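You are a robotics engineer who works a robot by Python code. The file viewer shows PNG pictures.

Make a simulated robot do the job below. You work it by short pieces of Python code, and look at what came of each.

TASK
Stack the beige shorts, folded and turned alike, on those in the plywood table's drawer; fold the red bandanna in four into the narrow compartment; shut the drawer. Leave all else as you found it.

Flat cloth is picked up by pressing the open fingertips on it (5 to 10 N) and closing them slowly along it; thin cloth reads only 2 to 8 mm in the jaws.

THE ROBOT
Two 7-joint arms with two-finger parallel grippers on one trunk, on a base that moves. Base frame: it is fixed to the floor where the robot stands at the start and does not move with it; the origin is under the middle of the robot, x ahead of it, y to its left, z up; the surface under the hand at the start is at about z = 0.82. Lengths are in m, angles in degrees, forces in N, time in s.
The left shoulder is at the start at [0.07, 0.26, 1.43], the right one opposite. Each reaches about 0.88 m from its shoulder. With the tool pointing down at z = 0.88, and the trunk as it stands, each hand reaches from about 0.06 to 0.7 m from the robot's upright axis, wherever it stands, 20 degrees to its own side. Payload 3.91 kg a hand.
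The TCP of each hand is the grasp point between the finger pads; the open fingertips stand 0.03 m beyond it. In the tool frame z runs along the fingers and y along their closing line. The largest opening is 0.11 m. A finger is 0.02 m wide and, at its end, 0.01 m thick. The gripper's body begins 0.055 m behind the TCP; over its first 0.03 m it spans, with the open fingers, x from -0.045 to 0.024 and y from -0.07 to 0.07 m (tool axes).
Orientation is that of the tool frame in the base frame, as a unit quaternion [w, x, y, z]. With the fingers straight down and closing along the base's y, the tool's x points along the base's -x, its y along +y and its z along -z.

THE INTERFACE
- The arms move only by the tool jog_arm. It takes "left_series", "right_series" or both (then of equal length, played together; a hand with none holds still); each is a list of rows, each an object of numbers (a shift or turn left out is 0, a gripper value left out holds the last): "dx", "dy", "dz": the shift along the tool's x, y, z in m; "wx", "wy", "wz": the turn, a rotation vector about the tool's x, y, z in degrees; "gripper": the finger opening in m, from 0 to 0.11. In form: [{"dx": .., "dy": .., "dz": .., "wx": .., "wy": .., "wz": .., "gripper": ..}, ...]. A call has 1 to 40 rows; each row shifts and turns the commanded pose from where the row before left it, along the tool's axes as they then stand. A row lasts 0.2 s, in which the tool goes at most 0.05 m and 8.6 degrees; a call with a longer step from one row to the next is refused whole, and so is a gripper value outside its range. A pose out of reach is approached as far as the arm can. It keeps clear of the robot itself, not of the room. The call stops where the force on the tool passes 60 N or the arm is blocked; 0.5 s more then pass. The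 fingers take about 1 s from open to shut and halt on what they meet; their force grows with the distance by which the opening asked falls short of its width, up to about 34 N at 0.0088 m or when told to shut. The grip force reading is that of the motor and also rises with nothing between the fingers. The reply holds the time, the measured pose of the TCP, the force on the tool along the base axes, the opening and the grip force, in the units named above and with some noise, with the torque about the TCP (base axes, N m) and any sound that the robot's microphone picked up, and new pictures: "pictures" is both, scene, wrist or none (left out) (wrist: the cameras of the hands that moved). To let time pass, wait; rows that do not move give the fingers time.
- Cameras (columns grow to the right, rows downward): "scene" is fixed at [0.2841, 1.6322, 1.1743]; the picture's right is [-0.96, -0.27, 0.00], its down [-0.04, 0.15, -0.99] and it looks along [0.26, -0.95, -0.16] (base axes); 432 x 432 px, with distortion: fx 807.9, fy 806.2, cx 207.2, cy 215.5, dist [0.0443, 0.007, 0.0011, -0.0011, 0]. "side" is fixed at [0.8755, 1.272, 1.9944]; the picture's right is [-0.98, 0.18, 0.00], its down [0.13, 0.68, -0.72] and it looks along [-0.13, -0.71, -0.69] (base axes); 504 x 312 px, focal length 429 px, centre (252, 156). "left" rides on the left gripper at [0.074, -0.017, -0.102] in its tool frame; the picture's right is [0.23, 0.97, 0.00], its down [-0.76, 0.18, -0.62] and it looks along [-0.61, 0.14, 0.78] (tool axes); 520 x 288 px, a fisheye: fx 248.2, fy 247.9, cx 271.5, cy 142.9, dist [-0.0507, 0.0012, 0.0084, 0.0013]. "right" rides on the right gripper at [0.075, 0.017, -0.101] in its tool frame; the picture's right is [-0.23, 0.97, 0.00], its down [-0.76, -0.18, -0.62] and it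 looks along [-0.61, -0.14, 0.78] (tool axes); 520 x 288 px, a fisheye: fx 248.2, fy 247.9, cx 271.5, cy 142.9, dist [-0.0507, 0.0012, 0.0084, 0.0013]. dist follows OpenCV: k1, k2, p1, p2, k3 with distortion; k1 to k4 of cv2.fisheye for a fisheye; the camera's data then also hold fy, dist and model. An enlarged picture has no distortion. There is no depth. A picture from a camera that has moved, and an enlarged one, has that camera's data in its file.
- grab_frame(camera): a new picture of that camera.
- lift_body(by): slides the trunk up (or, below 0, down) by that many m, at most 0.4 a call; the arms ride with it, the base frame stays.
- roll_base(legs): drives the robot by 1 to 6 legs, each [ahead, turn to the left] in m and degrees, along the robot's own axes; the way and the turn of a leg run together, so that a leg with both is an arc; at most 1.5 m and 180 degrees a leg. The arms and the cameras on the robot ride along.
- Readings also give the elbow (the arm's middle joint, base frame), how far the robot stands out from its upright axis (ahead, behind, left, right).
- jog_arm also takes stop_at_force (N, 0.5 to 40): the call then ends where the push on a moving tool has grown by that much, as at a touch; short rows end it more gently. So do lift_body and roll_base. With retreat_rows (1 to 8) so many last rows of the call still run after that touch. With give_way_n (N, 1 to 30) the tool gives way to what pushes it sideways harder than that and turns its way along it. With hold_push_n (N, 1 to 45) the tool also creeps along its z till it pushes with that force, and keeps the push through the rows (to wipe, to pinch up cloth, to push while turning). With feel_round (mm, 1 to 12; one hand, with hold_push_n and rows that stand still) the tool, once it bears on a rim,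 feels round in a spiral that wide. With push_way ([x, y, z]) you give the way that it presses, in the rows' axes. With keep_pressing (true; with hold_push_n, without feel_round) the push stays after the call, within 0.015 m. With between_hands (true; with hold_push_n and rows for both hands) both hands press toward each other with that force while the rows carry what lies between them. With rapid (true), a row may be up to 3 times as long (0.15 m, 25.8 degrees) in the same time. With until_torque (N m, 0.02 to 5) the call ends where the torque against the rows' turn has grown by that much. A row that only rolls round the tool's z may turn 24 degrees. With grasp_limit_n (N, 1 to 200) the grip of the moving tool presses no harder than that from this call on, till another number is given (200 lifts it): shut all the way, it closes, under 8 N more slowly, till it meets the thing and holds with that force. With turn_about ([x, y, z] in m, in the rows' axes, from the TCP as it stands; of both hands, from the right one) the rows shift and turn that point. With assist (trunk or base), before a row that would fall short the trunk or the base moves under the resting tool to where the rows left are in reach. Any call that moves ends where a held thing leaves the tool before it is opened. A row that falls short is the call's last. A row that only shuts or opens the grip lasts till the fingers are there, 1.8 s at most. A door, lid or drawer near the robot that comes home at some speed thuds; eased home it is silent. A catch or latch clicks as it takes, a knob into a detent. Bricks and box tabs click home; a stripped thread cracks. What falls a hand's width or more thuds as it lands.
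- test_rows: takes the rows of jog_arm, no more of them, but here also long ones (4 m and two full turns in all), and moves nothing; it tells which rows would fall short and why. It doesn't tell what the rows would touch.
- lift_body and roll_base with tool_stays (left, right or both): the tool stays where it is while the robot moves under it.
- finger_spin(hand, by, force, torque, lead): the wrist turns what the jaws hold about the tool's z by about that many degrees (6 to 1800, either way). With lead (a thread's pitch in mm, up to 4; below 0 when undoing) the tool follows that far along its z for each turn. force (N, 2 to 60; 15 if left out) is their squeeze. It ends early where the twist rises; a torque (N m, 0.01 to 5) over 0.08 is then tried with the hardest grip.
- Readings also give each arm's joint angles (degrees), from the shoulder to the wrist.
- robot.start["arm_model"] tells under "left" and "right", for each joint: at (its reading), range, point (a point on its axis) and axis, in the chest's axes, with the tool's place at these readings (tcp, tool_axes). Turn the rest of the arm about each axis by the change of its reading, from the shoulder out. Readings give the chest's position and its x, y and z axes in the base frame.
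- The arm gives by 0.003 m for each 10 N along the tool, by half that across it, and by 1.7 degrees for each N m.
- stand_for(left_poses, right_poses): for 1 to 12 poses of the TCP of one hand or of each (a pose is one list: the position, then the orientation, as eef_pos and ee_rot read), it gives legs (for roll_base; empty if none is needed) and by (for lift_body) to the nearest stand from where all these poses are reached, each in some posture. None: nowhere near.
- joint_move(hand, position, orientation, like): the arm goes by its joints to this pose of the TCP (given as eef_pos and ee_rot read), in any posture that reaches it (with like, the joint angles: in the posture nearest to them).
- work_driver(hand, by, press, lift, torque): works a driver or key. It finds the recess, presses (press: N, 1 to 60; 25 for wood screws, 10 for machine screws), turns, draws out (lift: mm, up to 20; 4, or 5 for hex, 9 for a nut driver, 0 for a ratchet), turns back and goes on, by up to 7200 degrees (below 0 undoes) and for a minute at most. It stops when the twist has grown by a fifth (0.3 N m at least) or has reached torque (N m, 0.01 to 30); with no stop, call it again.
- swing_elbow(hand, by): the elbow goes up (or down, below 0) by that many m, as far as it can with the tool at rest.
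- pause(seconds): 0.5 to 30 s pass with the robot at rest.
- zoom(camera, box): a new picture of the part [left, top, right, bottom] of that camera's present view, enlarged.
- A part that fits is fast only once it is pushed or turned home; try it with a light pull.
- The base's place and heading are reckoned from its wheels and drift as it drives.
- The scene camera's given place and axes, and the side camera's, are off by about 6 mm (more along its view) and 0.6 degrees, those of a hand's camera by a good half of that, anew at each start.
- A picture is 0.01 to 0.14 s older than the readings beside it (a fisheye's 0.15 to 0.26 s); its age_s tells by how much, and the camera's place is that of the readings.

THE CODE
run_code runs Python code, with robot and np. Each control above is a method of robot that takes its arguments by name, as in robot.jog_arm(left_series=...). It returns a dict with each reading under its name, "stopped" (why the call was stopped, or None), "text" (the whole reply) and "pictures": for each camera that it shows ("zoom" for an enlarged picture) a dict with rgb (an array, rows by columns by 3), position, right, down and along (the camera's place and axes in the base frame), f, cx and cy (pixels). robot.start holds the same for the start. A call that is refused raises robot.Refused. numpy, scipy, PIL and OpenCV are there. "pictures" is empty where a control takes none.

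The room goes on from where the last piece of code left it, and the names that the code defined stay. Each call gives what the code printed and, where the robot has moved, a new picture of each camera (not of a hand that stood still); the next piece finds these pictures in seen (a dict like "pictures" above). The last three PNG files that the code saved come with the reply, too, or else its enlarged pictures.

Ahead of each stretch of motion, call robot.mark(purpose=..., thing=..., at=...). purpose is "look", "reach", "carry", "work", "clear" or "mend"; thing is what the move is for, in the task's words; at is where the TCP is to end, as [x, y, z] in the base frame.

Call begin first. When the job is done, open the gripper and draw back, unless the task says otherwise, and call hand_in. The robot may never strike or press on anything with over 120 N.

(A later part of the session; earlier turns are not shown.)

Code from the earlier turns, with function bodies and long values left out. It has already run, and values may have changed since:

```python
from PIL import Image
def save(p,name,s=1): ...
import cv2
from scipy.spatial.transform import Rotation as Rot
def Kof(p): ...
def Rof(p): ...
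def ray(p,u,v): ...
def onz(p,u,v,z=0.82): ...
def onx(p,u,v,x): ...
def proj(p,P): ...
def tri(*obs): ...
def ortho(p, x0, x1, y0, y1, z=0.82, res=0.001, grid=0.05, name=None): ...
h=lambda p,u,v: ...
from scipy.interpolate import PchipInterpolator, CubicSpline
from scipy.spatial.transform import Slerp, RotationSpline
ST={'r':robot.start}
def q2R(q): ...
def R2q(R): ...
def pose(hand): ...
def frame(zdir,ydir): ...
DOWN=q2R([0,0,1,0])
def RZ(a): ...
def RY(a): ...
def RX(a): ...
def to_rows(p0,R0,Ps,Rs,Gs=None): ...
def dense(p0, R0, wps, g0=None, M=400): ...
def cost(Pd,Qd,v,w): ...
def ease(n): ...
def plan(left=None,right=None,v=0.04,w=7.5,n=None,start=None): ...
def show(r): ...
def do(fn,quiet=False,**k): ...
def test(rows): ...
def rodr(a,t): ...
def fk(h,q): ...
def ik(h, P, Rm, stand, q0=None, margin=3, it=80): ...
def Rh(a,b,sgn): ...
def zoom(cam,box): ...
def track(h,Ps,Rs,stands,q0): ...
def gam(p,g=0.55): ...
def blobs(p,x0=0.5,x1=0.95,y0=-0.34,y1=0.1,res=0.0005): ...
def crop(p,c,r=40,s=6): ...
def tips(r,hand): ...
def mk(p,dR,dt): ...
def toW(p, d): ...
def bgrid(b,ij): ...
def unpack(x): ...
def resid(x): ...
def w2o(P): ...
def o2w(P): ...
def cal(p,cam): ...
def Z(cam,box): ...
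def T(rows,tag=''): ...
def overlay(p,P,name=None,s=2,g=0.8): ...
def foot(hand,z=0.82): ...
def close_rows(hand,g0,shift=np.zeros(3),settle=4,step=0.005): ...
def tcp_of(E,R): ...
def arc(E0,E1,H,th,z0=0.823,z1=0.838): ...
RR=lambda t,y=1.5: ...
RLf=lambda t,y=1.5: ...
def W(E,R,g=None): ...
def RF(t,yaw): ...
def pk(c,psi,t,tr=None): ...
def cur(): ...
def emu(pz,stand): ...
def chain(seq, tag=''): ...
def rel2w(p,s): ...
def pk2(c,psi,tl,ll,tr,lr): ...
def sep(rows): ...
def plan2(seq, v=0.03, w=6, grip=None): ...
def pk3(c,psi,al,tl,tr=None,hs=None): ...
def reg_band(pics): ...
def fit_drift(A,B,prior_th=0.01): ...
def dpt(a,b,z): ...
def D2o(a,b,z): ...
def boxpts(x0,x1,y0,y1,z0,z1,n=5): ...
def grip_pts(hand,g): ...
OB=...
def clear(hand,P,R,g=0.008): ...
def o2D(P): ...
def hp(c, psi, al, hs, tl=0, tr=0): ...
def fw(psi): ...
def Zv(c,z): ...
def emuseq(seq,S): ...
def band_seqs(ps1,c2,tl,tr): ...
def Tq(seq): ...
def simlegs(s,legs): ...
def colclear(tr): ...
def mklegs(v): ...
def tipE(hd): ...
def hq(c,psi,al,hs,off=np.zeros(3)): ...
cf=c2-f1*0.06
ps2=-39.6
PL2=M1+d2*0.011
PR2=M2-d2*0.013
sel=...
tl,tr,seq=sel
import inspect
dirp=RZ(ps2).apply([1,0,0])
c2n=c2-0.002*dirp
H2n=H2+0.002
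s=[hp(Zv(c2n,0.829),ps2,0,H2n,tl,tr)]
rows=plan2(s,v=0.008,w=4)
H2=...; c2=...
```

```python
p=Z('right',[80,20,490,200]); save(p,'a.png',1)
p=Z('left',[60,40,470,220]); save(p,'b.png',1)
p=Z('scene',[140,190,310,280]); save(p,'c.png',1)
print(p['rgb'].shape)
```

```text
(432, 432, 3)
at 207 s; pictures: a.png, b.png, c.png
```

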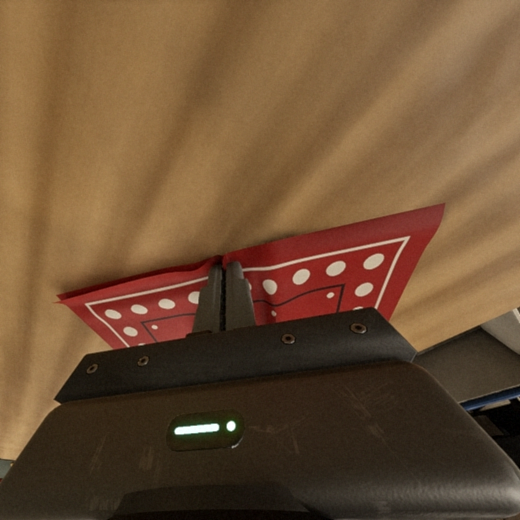

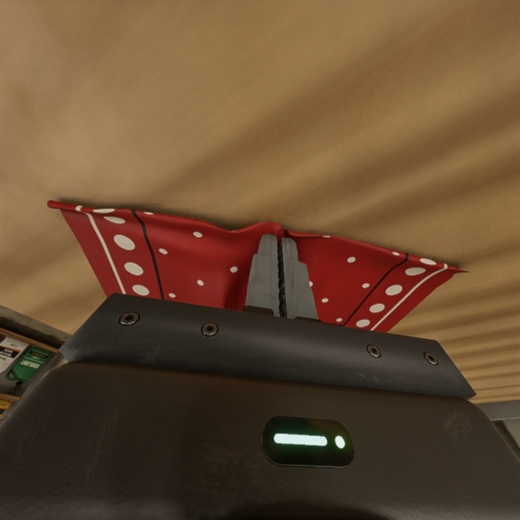

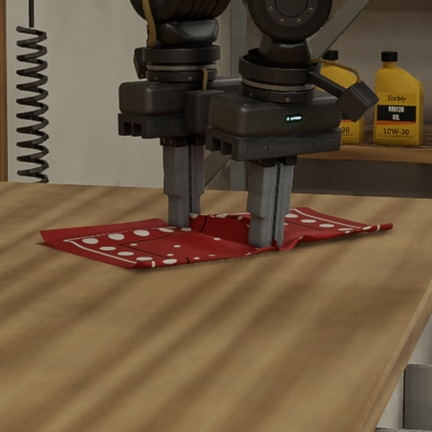

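```python
El,Er=tipE('left'),tipE('right'); cP=(El+Er)/2; HP=np.linalg.norm((El-Er)[:2])/2; print(cP,HP)
s=[hp(Zv(cP,0.856),ps2,2,HP,tl,tr)]
rows=plan2(s,v=0.012,w=4)
if T(rows):
    robot.mark(purpose='work',thing='red bandanna',at=[float(x) for x in s[0][1][0]])
    r=do('jog_arm',**rows)
    p=Z('right',[170,40,370,160]); save(p,'a.png',1)
    p=Z('left',[170,40,370,160]); save(p,'b.png',1)
    p=Z('scene',[140,180,310,280]); save(p,'c.png',1)
```

```text
[ 0.7034 -0.0932  0.822 ] 0.05886292801926861
 4 every row is in reach
t 208.5 stopped None | base [0.1177, -0.0346, 2.0] chest z 1.2598
  left [0.6553, -0.0538, 0.882] [0.054, 0.339, 0.939, -0.004] F [0.7, -0.3, -0.5] gap 0.0018 gf 33.8 elb [0.55, 0.17, 1.206] q [82.7, -6.6, -103.1, 69.4, -72.0, -7.4, 124.4]
  right [0.7507, -0.1333, 0.8826] [-0.023, 0.941, -0.336, -0.023] F [0.6, -0.1, -0.2] gap 0.0018 gf 28.6 elb [0.578, -0.278, 1.248] q [90.9, 4.2, -125.1, 58.3, -57.2, 21.4, 10.9]
  > left joints allow a turn about the tool's z of: [320.0, -50.0]
  > right joints allow a turn about the tool's z of: [180.0, -200.0]
at 208 s; pictures: scene, right, left, side, a.png, b.png, c.png
```

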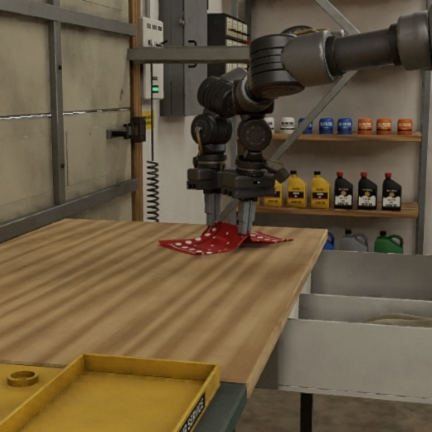

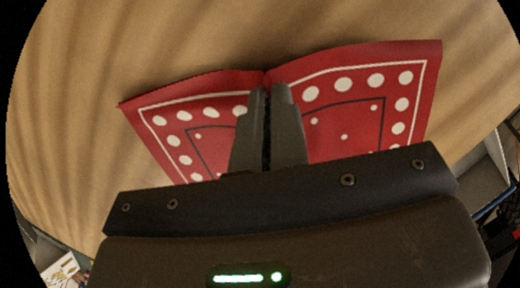

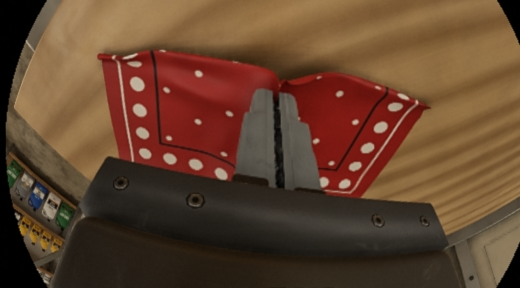

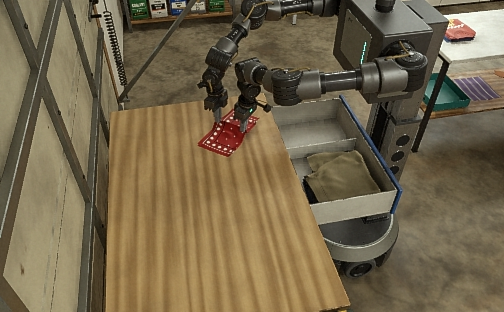

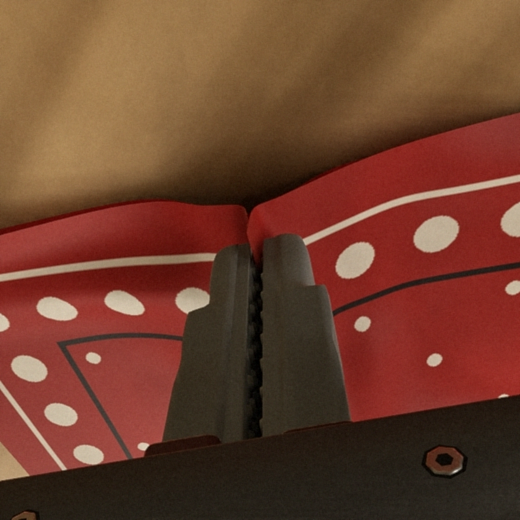

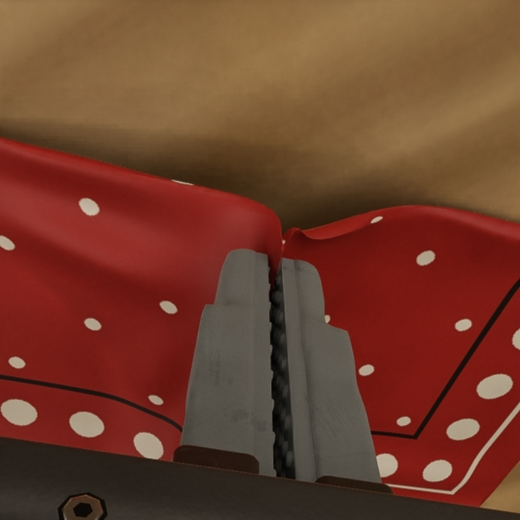

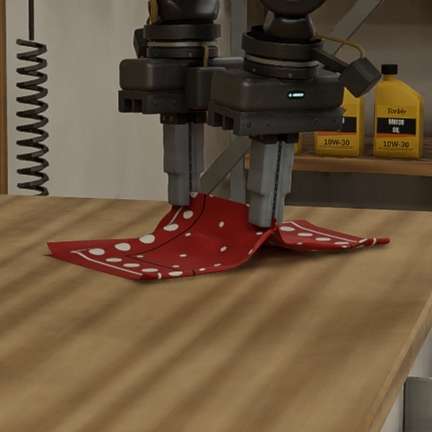

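```python
H2=HP-0.0005; c2=cP.copy()
seq=[hp(Zv(c2,0.9),ps2,6,H2,tl,tr),hp(Zv(c2,0.98),ps2,12,H2,tl,tr)]
seqB=[hp(Zv(c2+[0,-0.03,0],0.99),-64,20,H2,tl,tr),hp(np.array([c2[0],-0.155,0.99]),-88,25,H2,tl,tr)]
rows=plan2(seq,v=0.02,w=4)
rowsAll=plan2(seq+seqB,v=0.022,w=5)
T(rows,'lift'); T(rowsAll,'all')
```

```text
lift 8 every row is in reach
all 18 every row is in reach
at 208 s; pictures: scene, side
```

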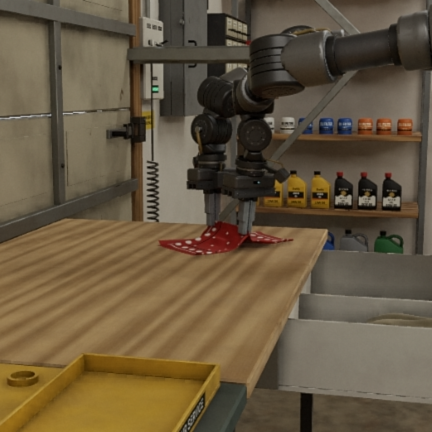

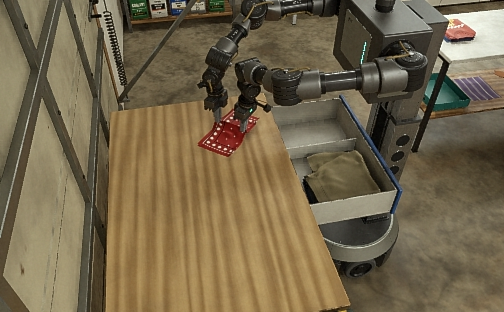

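```python
robot.mark(purpose='work',thing='red bandanna',at=[float(x) for x in seqB[-1][1][0]])
r=do('jog_arm',**rowsAll)
p=Z('scene',[120,110,320,290]); save(p,'c.png',1)
p=Z('side',[190,50,320,170]); save(p,'a.png',1)
```

```text
t 212.7 stopped None | base [0.1177, -0.0346, 2.0] chest z 1.2603
  left [0.6891, -0.0948, 1.0162] [0.185, 0.686, 0.693, 0.121] F [0.8, -0.1, -0.4] gap 0.0018 gf 34.4 elb [0.534, 0.135, 1.358] q [107.7, -12.4, -117.4, 84.3, -57.8, -5.3, 96.8]
  right [0.6924, -0.2158, 1.016] [-0.175, 0.706, -0.674, 0.131] F [0.5, 0.1, 0.3] gap 0.0018 gf 29.0 elb [0.534, -0.452, 1.33] q [103.8, 31.8, -111.2, 112.8, -64.9, -18.6, 78.2]
  > left joints allow a turn about the tool's z of: [110.0, -90.0]
  > right joints allow a turn about the tool's z of: [90.0, -250.0]
at 214 s; pictures: scene, right, left, side, c.png, a.png
```

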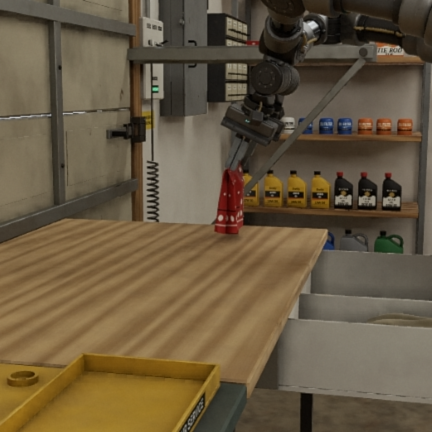

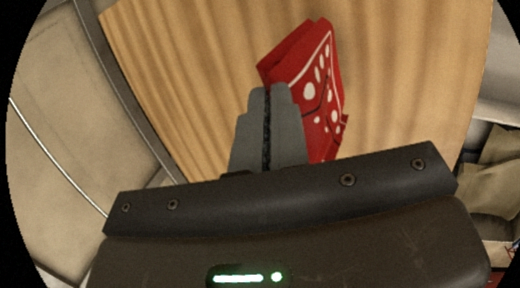

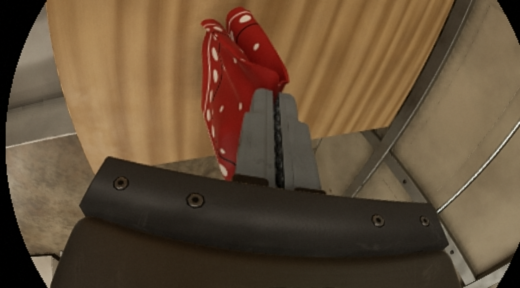

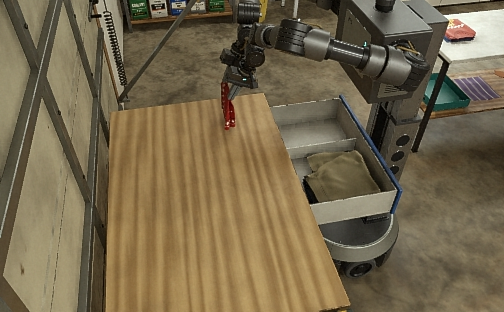

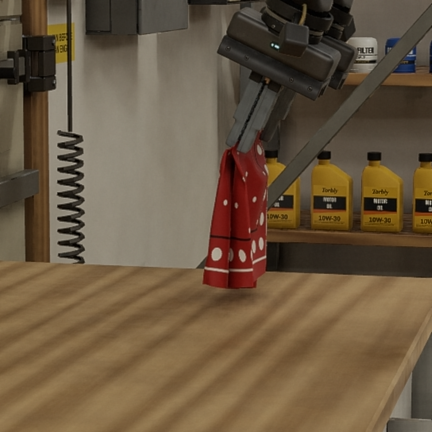

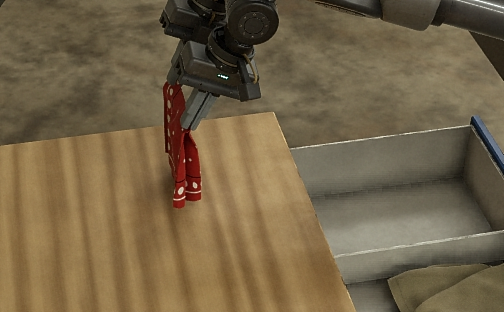

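```python
print(OB)
print(H2,tl,tr,o2D(tipE('left')),o2D(tipE('right')))
p=Z('scene',[190,150,280,250]); save(p,'c.png',1)
```

```text
{'panel': (-0.03, -0.002, -0.235, 0.378, 0.65, 0.8), 'front': (-0.005, 0.001, -0.225, 0.365, 0.65, 0.785), 'leftwall': (0, 0.38, 0.358, 0.365, 0.65, 0.785), 'rightwall': (0, 0.38, -0.227, -0.22, 0.65, 0.785), 'divider': (0, 0.38, -0.003, 0.003, 0.65, 0.73), 'table': (0.352, 1.05, -0.3, 0.8, 0.795, 0.82)}
0.05836292801926861 6 -3 [ 0.5531 -0.0615  0.9891] [ 0.5524 -0.1779  0.9889]
at 217 s; pictures: c.png
```

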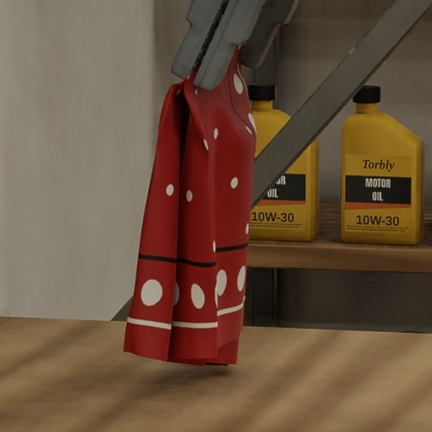

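```python
PSI=-88
def cl2(s,g=0.004): return clear('left',s[0][0],s[0][1],g),clear('right',s[1][0],s[1][1],g)
for (a,b,z,al,l_,r_) in [(0.12,-0.11,0.68,10,6,-3),(0.12,-0.10,0.68,10,6,-3),(0.12,-0.105,0.68,10,10,1),(0.12,-0.11,0.68,10,12,3),(0.12,-0.11,0.68,12,14,5),(0.12,-0.11,0.685,12,14,5),(0.13,-0.11,0.685,15,14,5),(0.13,-0.107,0.688,15,13,4),(0.13,-0.107,0.688,15,15,6),(0.11,-0.107,0.685,8,13,4)]:
    s=hp(D2o(a,b,z),PSI,al,H2,l_,r_); print((a,b,z,al,l_,r_),cl2(s),cl2(s,0.03))
print(cur())
```

```text
(0.12, -0.11, 0.68, 10, 6, -3) ((0.025, 'divider'), (0.008, 'rightwall')) ((0.025, 'divider'), (0.008, 'rightwall'))
(0.12, -0.1, 0.68, 10, 6, -3) ((0.02, 'divider'), (0.001, 'rightwall')) ((0.02, 'divider'), (0.001, 'rightwall'))
(0.12, -0.105, 0.68, 10, 10, 1) ((0.017, 'divider'), (0.005, 'rightwall')) ((0.017, 'divider'), (0.005, 'rightwall'))
(0.12, -0.11, 0.68, 10, 12, 3) ((0.017, 'divider'), (0.007, 'rightwall')) ((0.017, 'divider'), (0.007, 'rightwall'))
(0.12, -0.11, 0.68, 12, 14, 5) ((0.012, 'divider'), (0.007, 'rightwall')) ((0.012, 'divider'), (0.007, 'rightwall'))
(0.12, -0.11, 0.685, 12, 14, 5) ((0.016, 'divider'), (0.012, 'rightwall')) ((0.016, 'divider'), (0.012, 'rightwall'))
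(0.13, -0.11, 0.685, 15, 14, 5) ((0.012, 'divider'), (0.009, 'rightwall')) ((0.012, 'divider'), (0.009, 'rightwall'))
(0.13, -0.107, 0.688, 15, 13, 4) ((0.015, 'divider'), (0.011, 'rightwall')) ((0.015, 'divider'), (0.011, 'rightwall'))
(0.13, -0.107, 0.688, 15, 15, 6) ((0.013, 'divider'), (0.013, 'rightwall')) ((0.013, 'divider'), (0.013, 'rightwall'))
(0.11, -0.107, 0.685, 8, 13, 4) ((0.02, 'front'), (0.016, 'rightwall')) ((0.02, 'front'), (0.016, 'rightwall'))
(0.1177, -0.0346, 2.0, 1.2603)
at 217 s; pictures: none, as the robot has not moved
```

```python
BB=-0.108
DR=[(0.305,0.90,24,7,-2),(0.305,0.83,22,9,0),(0.29,0.808,21,10,1),(0.25,0.782,19,11,2),(0.185,0.735,15,12,3),(0.14,0.702,11,13,4),(0.12,0.688,10,13,4)]
def drape(DR,bb=None): return [hp(D2o(a,BB if bb is None else bb,z),PSI,al,H2,l_,r_) for a,z,al,l_,r_ in DR]
sq=drape(DR)
for d,s in zip(DR,sq): print(d,cl2(s))
c=cur()
def dense(seq,n=3):
    out=[]
    for a,b in zip(seq[:-1],seq[1:]):
        for t in np.arange(1,n+1)/n:
            out.append(tuple((a[i][0]*(1-t)+b[i][0]*t,Slerp([0,1],Rot.concatenate([a[i][1],b[i][1]]))(t)) for i in (0,1)))
    return out
for back in (0.22,0.25,0.28,0.31,0.34):
    S=(c[0]-back*np.cos(np.radians(2)),c[1]-back*np.sin(np.radians(2)),2.0,c[3])
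    e=[(pose('left'),pose('right'))]+emuseq(sq,S)
    print(back,np.round(S,3),Tq(dense(e)))
```

```text
(0.305, 0.9, 24, 7, -2) ((0.091, 'table'), (0.092, 'table'))
(0.305, 0.83, 22, 9, 0) ((0.036, 'table'), (0.037, 'table'))
(0.29, 0.808, 21, 10, 1) ((0.048, 'table'), (0.047, 'rightwall'))
(0.25, 0.782, 19, 11, 2) ((0.059, 'divider'), (0.044, 'rightwall'))
(0.185, 0.735, 15, 12, 3) ((0.036, 'divider'), (0.037, 'rightwall'))
(0.14, 0.702, 11, 13, 4) ((0.029, 'divider'), (0.029, 'rightwall'))
(0.12, 0.688, 10, 13, 4) ((0.022, 'divider'), (0.016, 'rightwall'))
0.22 [-0.102 -0.042  2.     1.26 ] OK
0.25 [-0.132 -0.043  2.     1.26 ] OK
0.28 [-0.162 -0.044  2.     1.26 ] OK
0.31 [-0.192 -0.045  2.     1.26 ] OK
0.34 [-0.222 -0.046  2.     1.26 ] OK
at 217 s; pictures: scene, side
```

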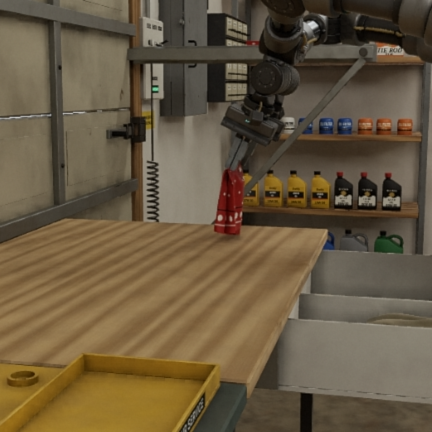

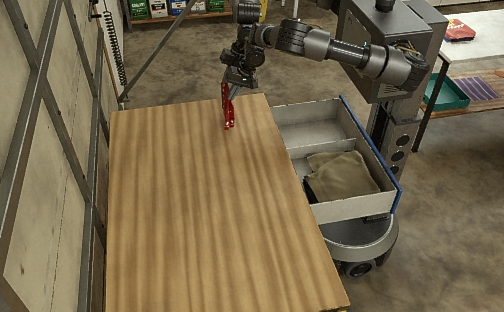

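```python
print(ST['r']['text'])
print(Rh(62,0,-1).as_matrix().round(2))
```

```text
t: 212.7
left_eef_pos: [0.6891, -0.0948, 1.0162]
left_ee_rot: [0.185, 0.686, 0.693, 0.121]
left_contact_force: [0.8, -0.1, -0.4]
left_torque: [0.01, 0.09, 0.02]
left_finger_gap: 0.0018
left_gripper_force: 34.4
left_joint angles: [107.7, -12.4, -117.4, 84.3, -57.8, -5.3, 96.8]
left_elbow: [0.534, 0.135, 1.358]
right_eef_pos: [0.6924, -0.2158, 1.016]
right_ee_rot: [-0.175, 0.706, -0.674, 0.131]
right_contact_force: [0.5, 0.1, 0.3]
right_torque: [0.01, 0.06, 0.02]
right_finger_gap: 0.0018
right_gripper_force: 29.0
right_joint angles: [103.8, 31.8, -111.2, 112.8, -64.9, -18.6, 78.2]
right_elbow: [0.534, -0.452, 1.33]
left joints allow a turn about the tool's z of: [110.0, -90.0]
right joints allow a turn about the tool's z of: [90.0, -250.0]
trunk travel left (down, up): [-0.77, 0.17]
robot x, y, heading: [0.1177, -0.0346, 2.0]
stands out: [0.6, 0.28, 0.33, 0.51]
chest position: [0.1191, -0.0323, 1.2603]
chest axes: [[0.9993, 0.0366, -0.0002], [-0.0366, 0.9993, 0.0002], [0.0002, -0.0002, 1.0]]
[[ 0.03 -0.47  0.88]
 [-1.   -0.02  0.03]
 [ 0.   -0.88 -0.47]]
at 217 s; pictures: none, as the robot has not moved
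```

```python
dense2=dense
def dense(p0,R0,wps,g0):
    P=[np.array(p0,float)]+[np.array(w[0],float) for w in wps]; Q=[R0]+[w[1] for w in wps]
    G=None
    if any(len(w)>2 and w[2] is not None for w in wps):
        G=[g0]
        for w in wps: G.append(w[2] if len(w)>2 and w[2] is not None else G[-1])
    t=[0]
    for i in range(1,len(P)): t.append(t[-1]+max(np.linalg.norm(P[i]-P[i-1])/0.04,(Q[i-1].inv()*Q[i]).magnitude()*57.3/7.5)+1e-3)
    t=np.array(t); s=np.linspace(0,t[-1],300)
    return PchipInterpolator(t,np.array(P))(s),Slerp(t,Rot.concatenate(Q))(s),(None if G is None else np.interp(s,t,G))
def RP(a,b,z,al,t_=0): 
    R=RZ(PSI)*RX(al)*RY(-t_)*RZ(180)*DOWN; return (tcp_of(D2o(a,b,z),R),R)
def LP(a,b,z,al,t_=0): 
    R=RZ(PSI)*RX(al)*RY(-t_)*DOWN; return (tcp_of(D2o(a,b,z),R),R)
Lr=LP(0.08,0.22,0.96,15,5)
shut=[(LP(0.12,-0.05,0.75,10,13),RP(0.12,-0.166,0.75,10,4)),(LP(0.10,0.02,0.86,12,10),RP(0.09,-0.16,0.84,12,2)),(LP(0.08,0.15,0.94,15,5),RP(-0.05,-0.12,0.84,15)),(Lr,RP(-0.06,-0.10,0.775,15)),(Lr,RP(0.15,-0.10,0.775,25)),(Lr,RP(0.36,-0.10,0.775,35))]
for back in (0.24,0.27,0.30,0.33):
    S=(c[0]-back*np.cos(np.radians(2)),c[1]-back*np.sin(np.radians(2)),2.0,c[3])
    e=[(pose('left'),pose('right'))]+emuseq(sq+shut,S)
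    print(back,np.round(S,3),Tq(dense2(e,3)))
```

```text
0.24 [-0.122 -0.043  2.     1.26 ] left: row 30, 31, 32, 33, 34, 35, 36, 37, 38, 39 (row 30: joint 3, 4 at its end (1 is at the shoulder) | right: row 29, 30, 31, 32, 33, 34 (row 29: joint 3, 4 at its end (1 is at the shoulder)
0.27 [-0.152 -0.044  2.     1.26 ] left: row 32, 33, 34, 35, 36, 37, 38, 39 (row 32: joint 3, 4 at its end (1 is at the shoulder) | right: row 30, 31, 32, 33 (row 30: joint 3, 4 at its end (1 is at the shoulder)
0.3 [-0.182 -0.045  2.     1.26 ] right: row 30 (row 30: joint 3, 4 at its end (1 is at the shoulder)
0.33 [-0.212 -0.046  2.     1.26 ] OK
at 217 s; pictures: scene, side
```

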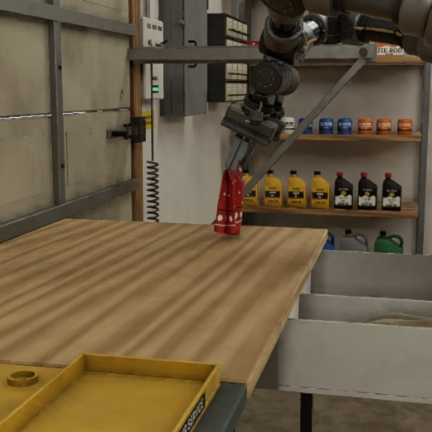

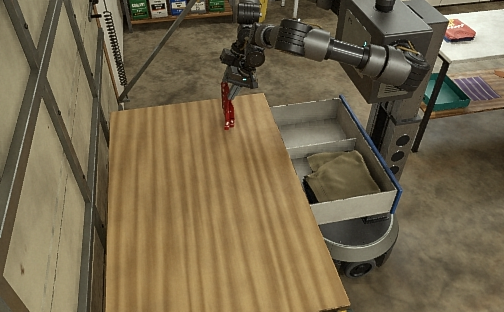

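```python
robot.mark(purpose='carry',thing='red bandanna',at=[float(x) for x in sq[-1][1][0]])
r=do('roll_base',legs=[[-0.32,0]])
print(o2D(tipE('left')),o2D(tipE('right')))
```

```text
t 219.4 stopped None | base [-0.1897, -0.0431, 2.3] chest z 1.2604
  left [0.3786, -0.1057, 1.0172] [0.187, 0.687, 0.692, 0.121] F [0.6, -0.3, -0.4] gap 0.0018 gf 34.3 elb [0.224, 0.125, 1.358] q [107.8, -12.2, -117.4, 84.6, -57.6, -5.4, 96.4]
  right [0.3826, -0.227, 1.0172] [-0.176, 0.707, -0.672, 0.131] F [0.3, 0.0, 0.2] gap 0.0018 gf 29.0 elb [0.226, -0.464, 1.33] q [103.9, 31.8, -111.2, 112.8, -64.9, -18.5, 78.2]
[ 0.2425 -0.0621  0.9902] [ 0.2424 -0.1786  0.9901]
at 220 s; pictures: scene, right, left, side
```

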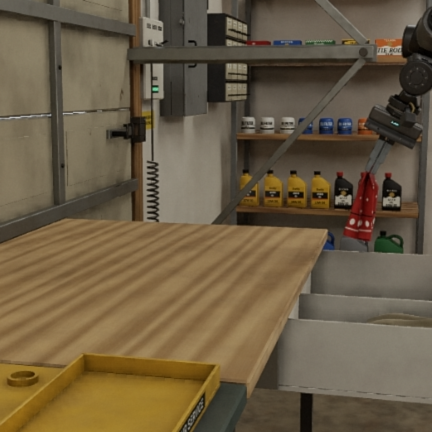

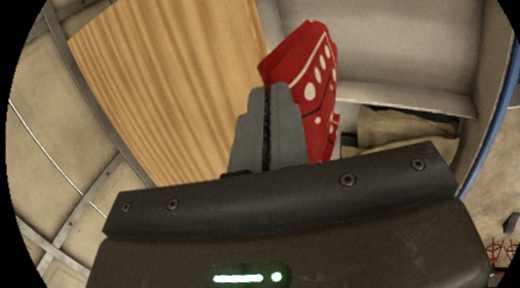

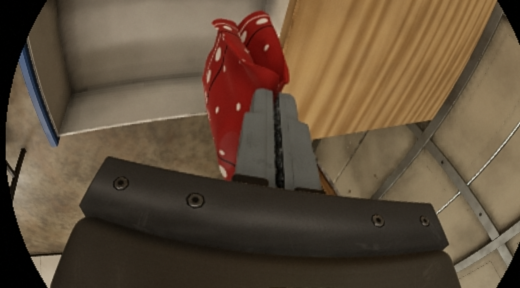

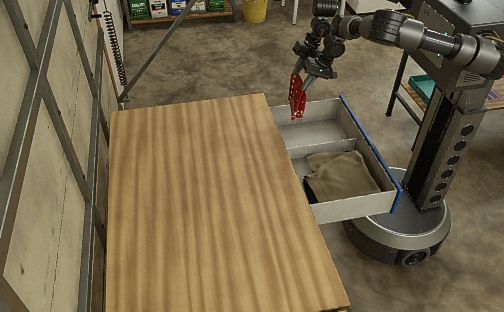

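```python
pts=[]
for a in np.arange(0,0.351,0.035):
    pts+= [dpt(a,-0.2235,0.785),dpt(a,0,0.73),dpt(a,-0.22,0.662),dpt(a,-0.003,0.662)]
for b in np.arange(-0.22,0.36,0.04):
    pts+= [dpt(-0.016,b,0.797),dpt(0.352,b,0.82)]
pts=w2o(np.array(pts))
pL=Z('left',[10,0,330,200]); overlay(pL,pts,'a.png',2)
pR=Z('right',[220,0,520,220]); overlay(pR,pts,'b.png',2)
pS=Z('side',[250,50,420,230]); overlay(pS,o2w(np.vstack([pts,tipE('left'),tipE('right')])),'c.png',2)
```

```text
at 221 s; pictures: a.png, b.png, c.png
```

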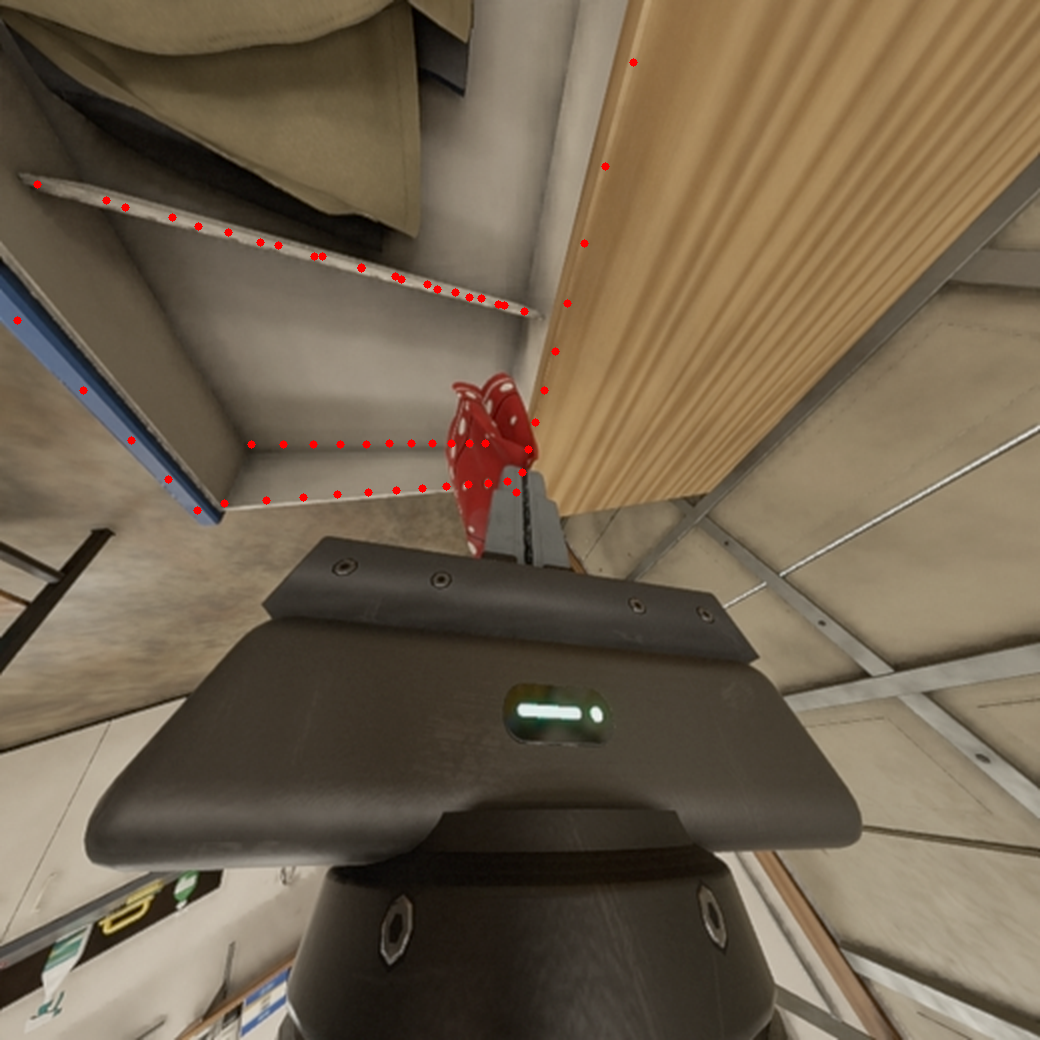

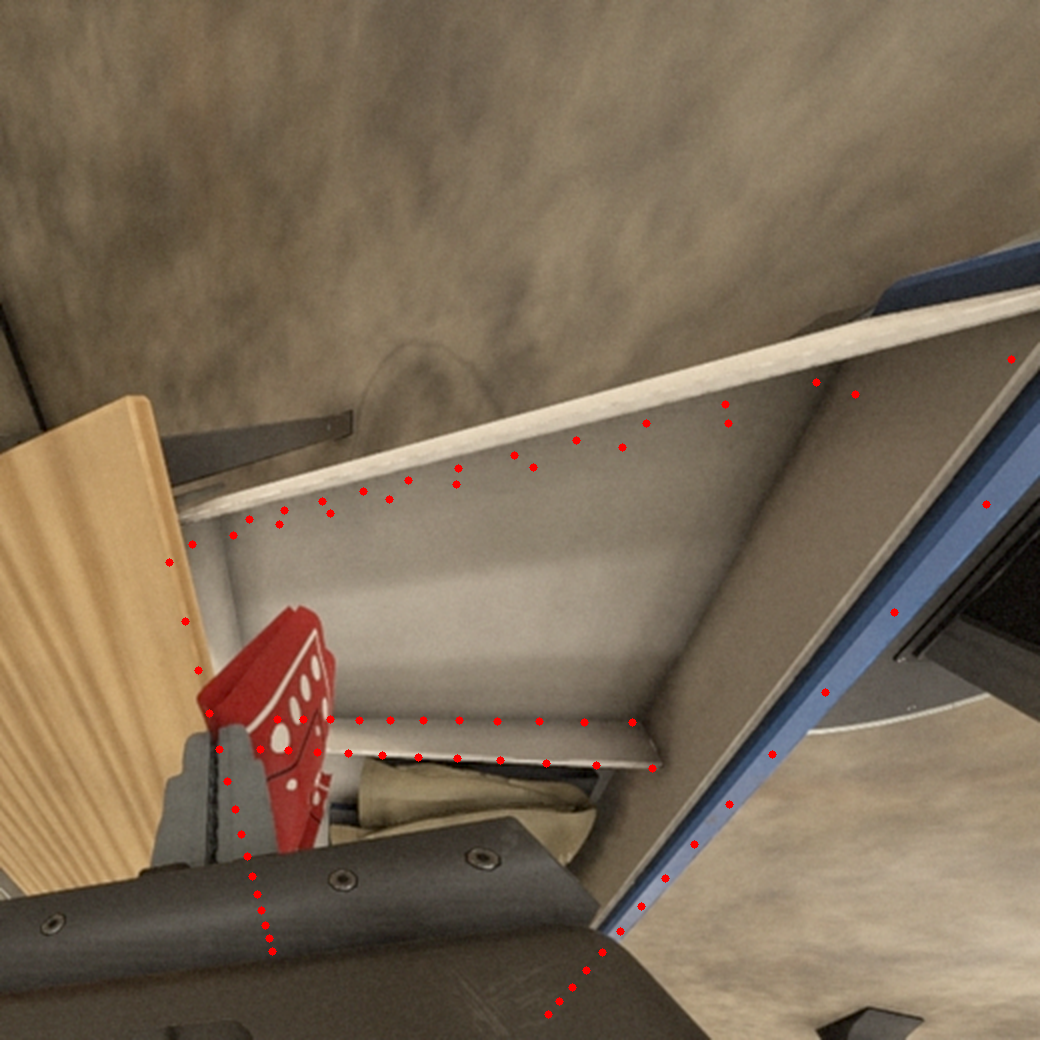

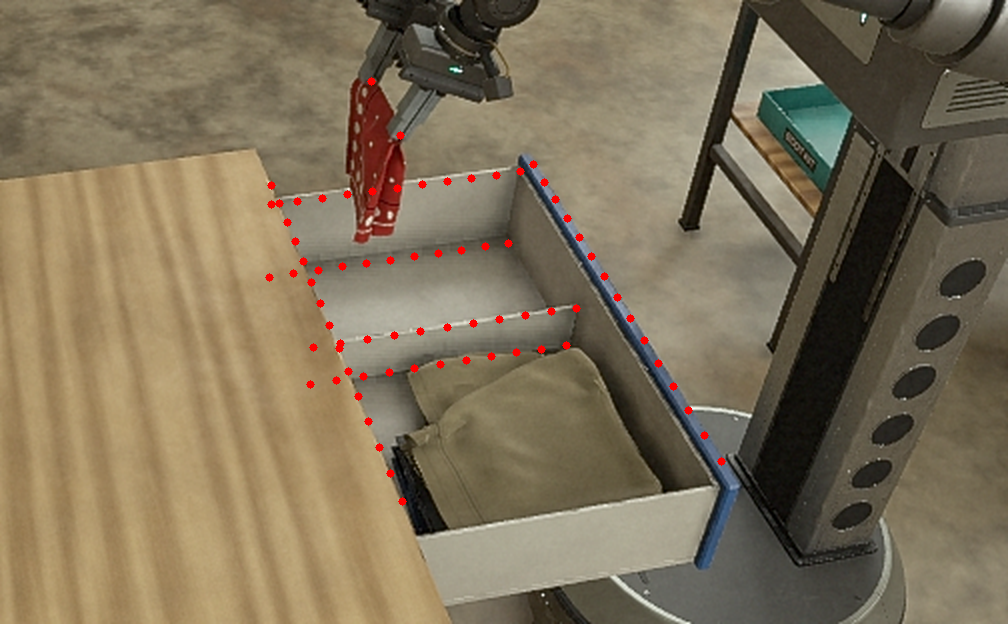

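```python
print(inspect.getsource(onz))
for z in (0.775,0.78,0.785,0.79):
    A=[o2D(np.array(onz(pR,(u/2-.5,v/2-.5),z))) for u,v in [(300,484),(560,420),(860,344)]]
    B=[o2D(np.array(onz(pL,(u/2-.5,v/2-.5),z))) for u,v in [(240,507),(340,498),(440,490)]]
    print(z,np.round([x.ravel()[:2] for x in A],3).tolist(),np.round([x.ravel()[:2] for x in B],3).tolist())
print([o2D(np.array(onz(pL,(u/2-.5,v/2-.5),0.662))).round(3) for u,v in [(245,450),(340,450),(440,449)]])
```

```text
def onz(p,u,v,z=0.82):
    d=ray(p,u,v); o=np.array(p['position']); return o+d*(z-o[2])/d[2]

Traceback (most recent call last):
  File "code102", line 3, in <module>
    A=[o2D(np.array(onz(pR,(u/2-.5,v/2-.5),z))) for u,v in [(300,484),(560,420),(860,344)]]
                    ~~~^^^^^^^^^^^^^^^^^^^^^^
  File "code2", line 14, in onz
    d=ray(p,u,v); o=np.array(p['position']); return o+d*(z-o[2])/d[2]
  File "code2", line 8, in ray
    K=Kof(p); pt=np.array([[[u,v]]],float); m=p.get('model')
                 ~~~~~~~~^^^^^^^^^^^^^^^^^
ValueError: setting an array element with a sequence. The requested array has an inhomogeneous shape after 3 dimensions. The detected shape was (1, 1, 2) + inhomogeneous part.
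at 221 s; pictures: none, as the robot has not moved
```

```python
for z in (0.775,0.78,0.785,0.79):
    A=[o2D(onz(pR,u/2-.5,v/2-.5,z)) for u,v in [(300,484),(560,420),(860,344)]]
    B=[o2D(onz(pL,u/2-.5,v/2-.5,z)) for u,v in [(240,507),(340,498),(440,490)]]
    print(z,np.round([x.ravel()[:2] for x in A],3).tolist(),np.round([x.ravel()[:2] for x in B],3).tolist())
print([o2D(onz(pL,u/2-.5,v/2-.5,0.662)).round(3) for u,v in [(245,450),(340,450),(440,449)]])
print([o2D(onz(pR,u/2-.5,v/2-.5,0.662)).round(3) for u,v in [(640,720),(500,718),(350,716)]])
```

```text
0.775 [[0.267, -0.241], [0.132, -0.239], [0.038, -0.238]] [[0.004, -0.238], [0.104, -0.237], [0.237, -0.238]]
0.78 [[0.265, -0.242], [0.133, -0.239], [0.04, -0.238]] [[0.007, -0.234], [0.105, -0.233], [0.236, -0.234]]
0.785 [[0.264, -0.242], [0.133, -0.24], [0.042, -0.239]] [[0.01, -0.23], [0.106, -0.229], [0.235, -0.23]]
0.79 [[0.262, -0.242], [0.134, -0.24], [0.044, -0.239]] [[0.012, -0.226], [0.107, -0.225], [0.234, -0.226]]
[array([-0.01 , -0.228,  0.662]), array([ 0.102, -0.23 ,  0.662]), array([ 0.259, -0.231,  0.662])]
[array([-0.004, -0.006,  0.662]), array([ 0.104, -0.007,  0.662]), array([ 0.256, -0.008,  0.662])]
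at 221 s; pictures: none, as the robot has not moved
```

```python
OB['rightwall']=(0,0.38,-0.24,-0.231,0.65,0.783); OB['divider']=(0,0.38,-0.006,0.003,0.65,0.73)
BB=-0.117
DR=[(0.285,0.92,24,6,-3),(0.30,0.845,22,8,-1),(0.288,0.812,21,9,0),(0.25,0.783,19,10,1),(0.185,0.735,16,11,2),(0.145,0.70,13,11,2),(0.122,0.682,12,11,2)]
sq=drape(DR)
for d,s in zip(DR,sq): print(d,cl2(s))
rows=plan2(sq[:4],v=0.02,w=4)
if T(rows):
    robot.mark(purpose='carry',thing='red bandanna',at=[float(x) for x in sq[-1][1][0]])
    r=do('jog_arm',**rows)
    print(o2D(tipE('left')),o2D(tipE('right')))
    p=Z('side',[260,80,370,170]); save(p,'a.png',1)
    p=Z('left',[120,0,360,170]); save(p,'b.png',1)
    p=Z('right',[180,0,420,170]); save(p,'c.png',1)
```

```text
(0.285, 0.92, 24, 6, -3) ((0.118, 'table'), (0.118, 'table'))
(0.3, 0.845, 22, 8, -1) ((0.048, 'table'), (0.049, 'table'))
(0.288, 0.812, 21, 9, 0) ((0.05, 'table'), (0.051, 'table'))
(0.25, 0.783, 19, 10, 1) ((0.063, 'divider'), (0.046, 'rightwall'))
(0.185, 0.735, 16, 11, 2) ((0.042, 'divider'), (0.038, 'rightwall'))
(0.145, 0.7, 13, 11, 2) ((0.034, 'divider'), (0.025, 'rightwall'))
(0.122, 0.682, 12, 11, 2) ((0.02, 'divider'), (0.008, 'rightwall'))
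 14 every row is in reach
t 225.2 stopped None | base [-0.1896, -0.0431, 2.3] chest z 1.2605
  left [0.3901, -0.0994, 0.8103] [0.173, 0.692, 0.698, 0.059] F [0.6, -0.2, -0.6] gap 0.0018 gf 33.7 elb [0.229, 0.134, 1.173] q [78.5, -10.8, -118.7, 61.7, -46.9, -13.5, 72.6]
  right [0.3932, -0.221, 0.8106] [-0.112, 0.709, -0.686, 0.122] F [0.6, -0.2, 0.4] gap 0.0018 gf 29.4 elb [0.248, -0.409, 1.191] q [81.2, 22.8, -117.9, 88.4, -51.2, -25.0, 63.9]
  > left joints allow a turn about the tool's z of: [260.0, -200.0]
  > right joints allow a turn about the tool's z of: [120.0, -250.0]
[ 0.251  -0.0581  0.7823] [ 0.2503 -0.1753  0.7822]
at 226 s; pictures: scene, right, left, side, a.png, b.png, c.png
```

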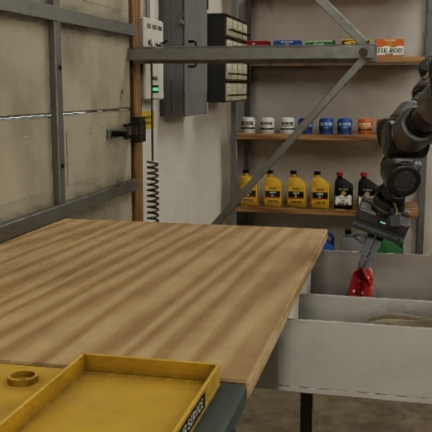

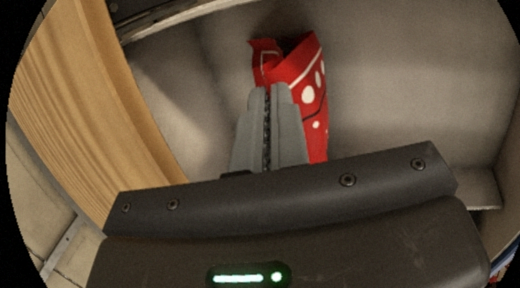

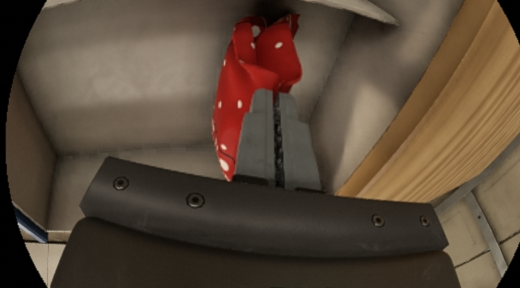

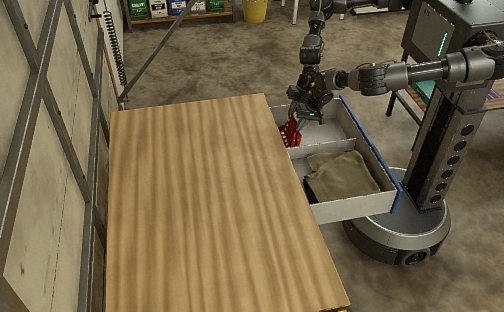

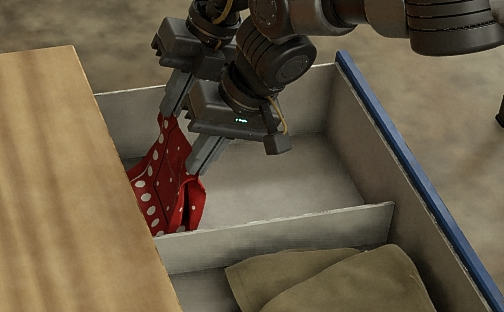

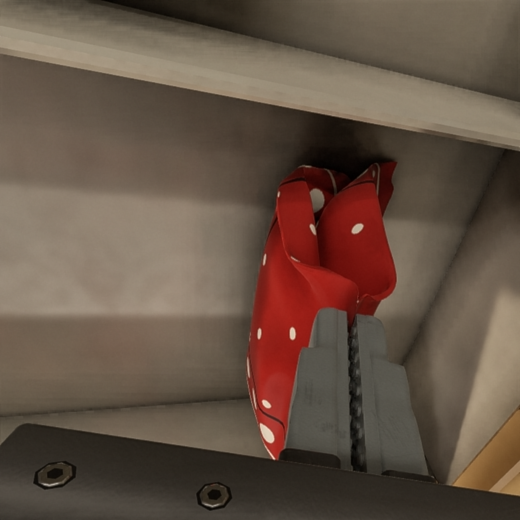

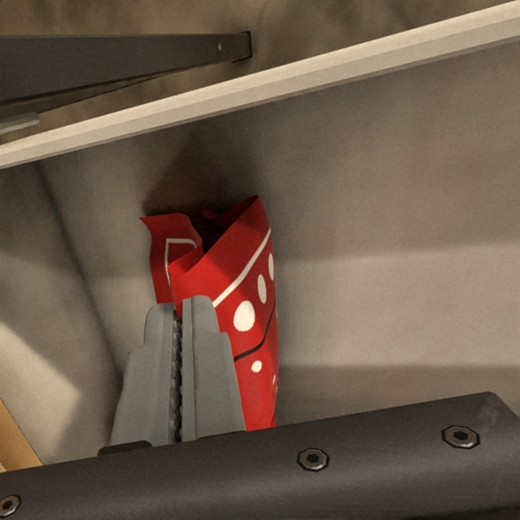

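```python
DR2=[(0.215,0.757,17.5,10.5,1.5),(0.18,0.73,16,11,2),(0.145,0.705,13,12,3)]
sq2=drape(DR2)
for d,s in zip(DR2,sq2): print(d,cl2(s))
rows=plan2(sq2,v=0.018,w=4)
if T(rows):
    r=do('jog_arm',**rows)
    print(o2D(tipE('left')),o2D(tipE('right')))
    p=Z('side',[270,85,380,175]); save(p,'a.png',2)
    p=Z('left',[180,0,460,200]); save(p,'b.png',1)
    p=Z('right',[80,0,360,200]); save(p,'c.png',1)
```

```text
(0.215, 0.757, 17.5, 10.5, 1.5) ((0.048, 'divider'), (0.044, 'rightwall'))
(0.18, 0.73, 16, 11, 2) ((0.039, 'divider'), (0.036, 'rightwall'))
(0.145, 0.705, 13, 12, 3) ((0.036, 'divider'), (0.031, 'rightwall'))
 9 every row is in reach
t 227.8 stopped None | base [-0.1896, -0.0431, 2.3] chest z 1.2611
  left [0.2867, -0.1021, 0.7335] [0.155, 0.697, 0.7, 0.005] F [0.7, -0.1, -0.5] gap 0.0018 gf 33.9 elb [0.214, 0.152, 1.116] q [69.5, -8.1, -121.0, 71.8, -42.3, -21.4, 76.0]
  right [0.2907, -0.2229, 0.7344] [-0.062, 0.71, -0.695, 0.094] F [0.7, -0.3, 0.3] gap 0.0018 gf 28.5 elb [0.233, -0.406, 1.136] q [72.4, 22.0, -121.7, 94.3, -51.0, -31.9, 70.8]
  > left joints allow a turn about the tool's z of: [270.0, -180.0]
  > right joints allow a turn about the tool's z of: [120.0, -250.0]
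[ 0.1446 -0.0587  0.7049] [ 0.1445 -0.1746  0.7052]
at 229 s; pictures: scene, right, left, side, a.png, b.png, c.png
```

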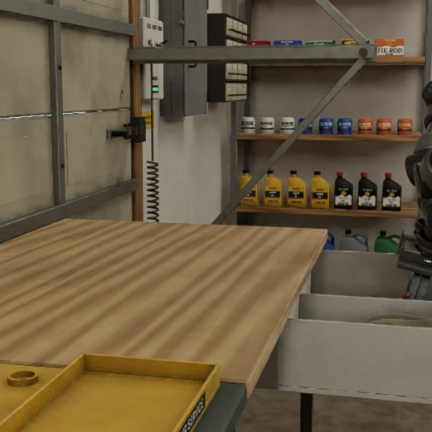

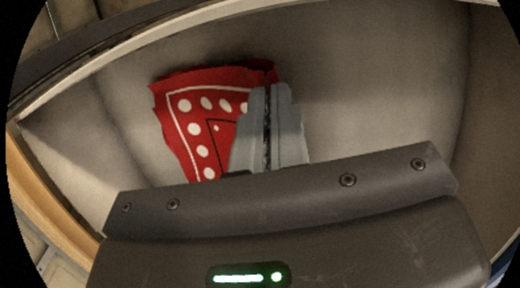

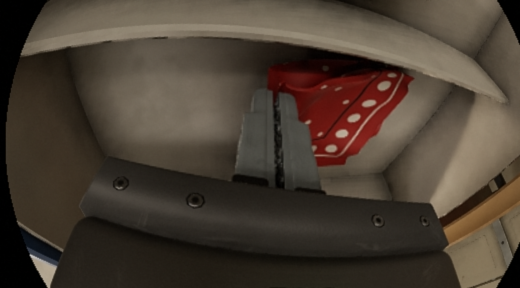

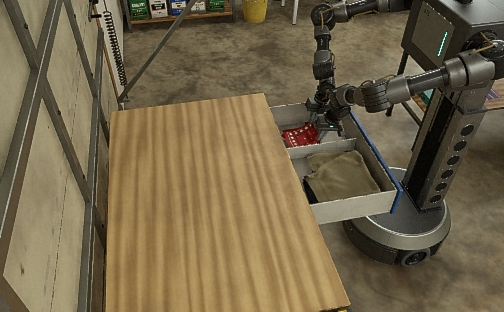

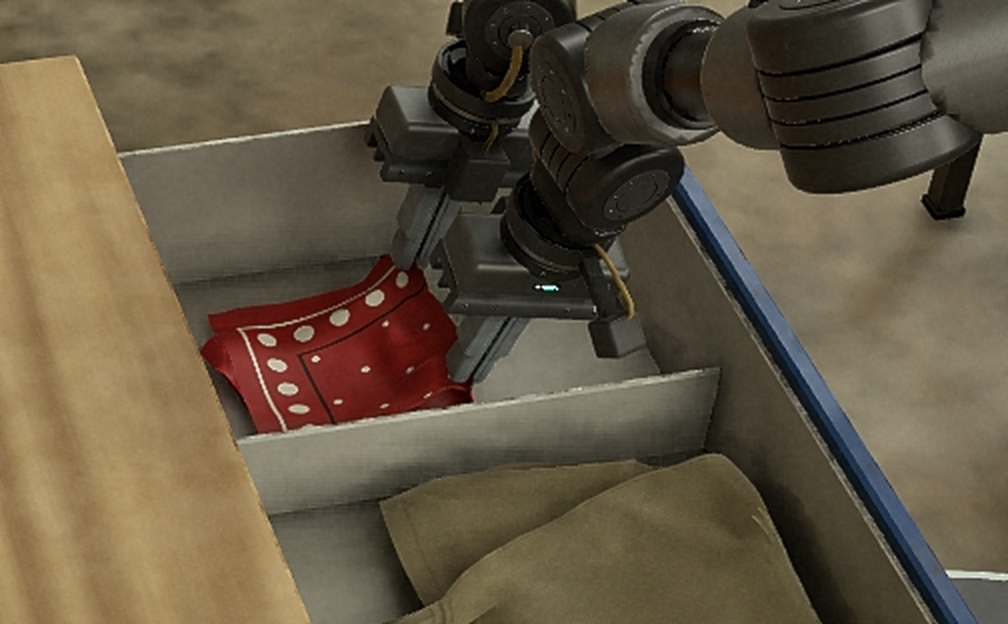

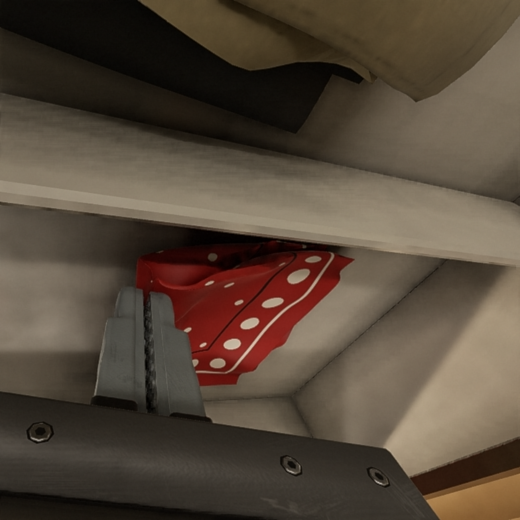

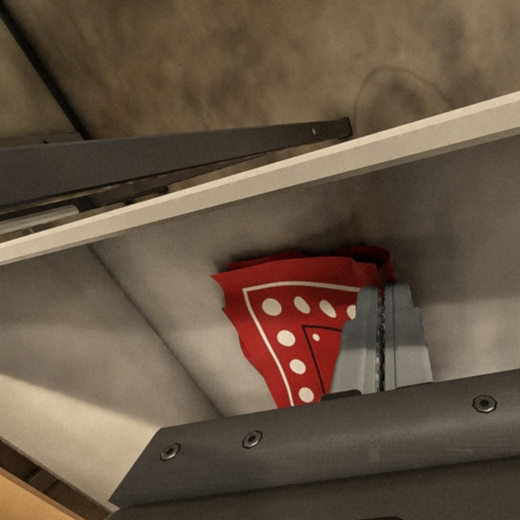

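```python
DR3=[(0.124,0.682,11,12.5,3.5)]
sq3=drape(DR3)
for d,s in zip(DR3,sq3): print(d,cl2(s))
rows=plan2(sq3,v=0.008,w=4)
if T(rows):
    r=do('jog_arm',stop_at_force=4,**rows)
    print(o2D(tipE('left')),o2D(tipE('right')))
    p=Z('side',[270,95,380,175]); save(p,'a.png',2)
    p=Z('left',[200,0,460,180]); save(p,'b.png',1)
    p=Z('right',[80,0,340,180]); save(p,'c.png',1)
```

```text
(0.124, 0.682, 11, 12.5, 3.5) ((0.019, 'divider'), (0.011, 'rightwall'))
 6 every row is in reach
t 231.2 stopped None | base [-0.1896, -0.0431, 2.3] chest z 1.2599
  left [0.2673, -0.1032, 0.7105] [0.145, 0.693, 0.706, -0.003] F [0.5, -0.3, -0.7] gap 0.0018 gf 33.8 elb [0.207, 0.146, 1.1] q [67.1, -9.0, -122.8, 70.6, -41.0, -21.3, 76.9]
  right [0.2708, -0.2247, 0.7114] [-0.051, 0.715, -0.691, 0.092] F [0.5, -0.4, 0.6] gap 0.0018 gf 29.0 elb [0.227, -0.402, 1.118] q [69.5, 21.4, -122.4, 93.4, -50.1, -33.2, 70.1]
  > left joints allow a turn about the tool's z of: [270.0, -180.0]
  > right joints allow a turn about the tool's z of: [140.0, -250.0]
[ 0.1245 -0.059   0.6818] [ 0.1241 -0.1761  0.6821]
at 232 s; pictures: scene, right, left, side, a.png, b.png, c.png
```

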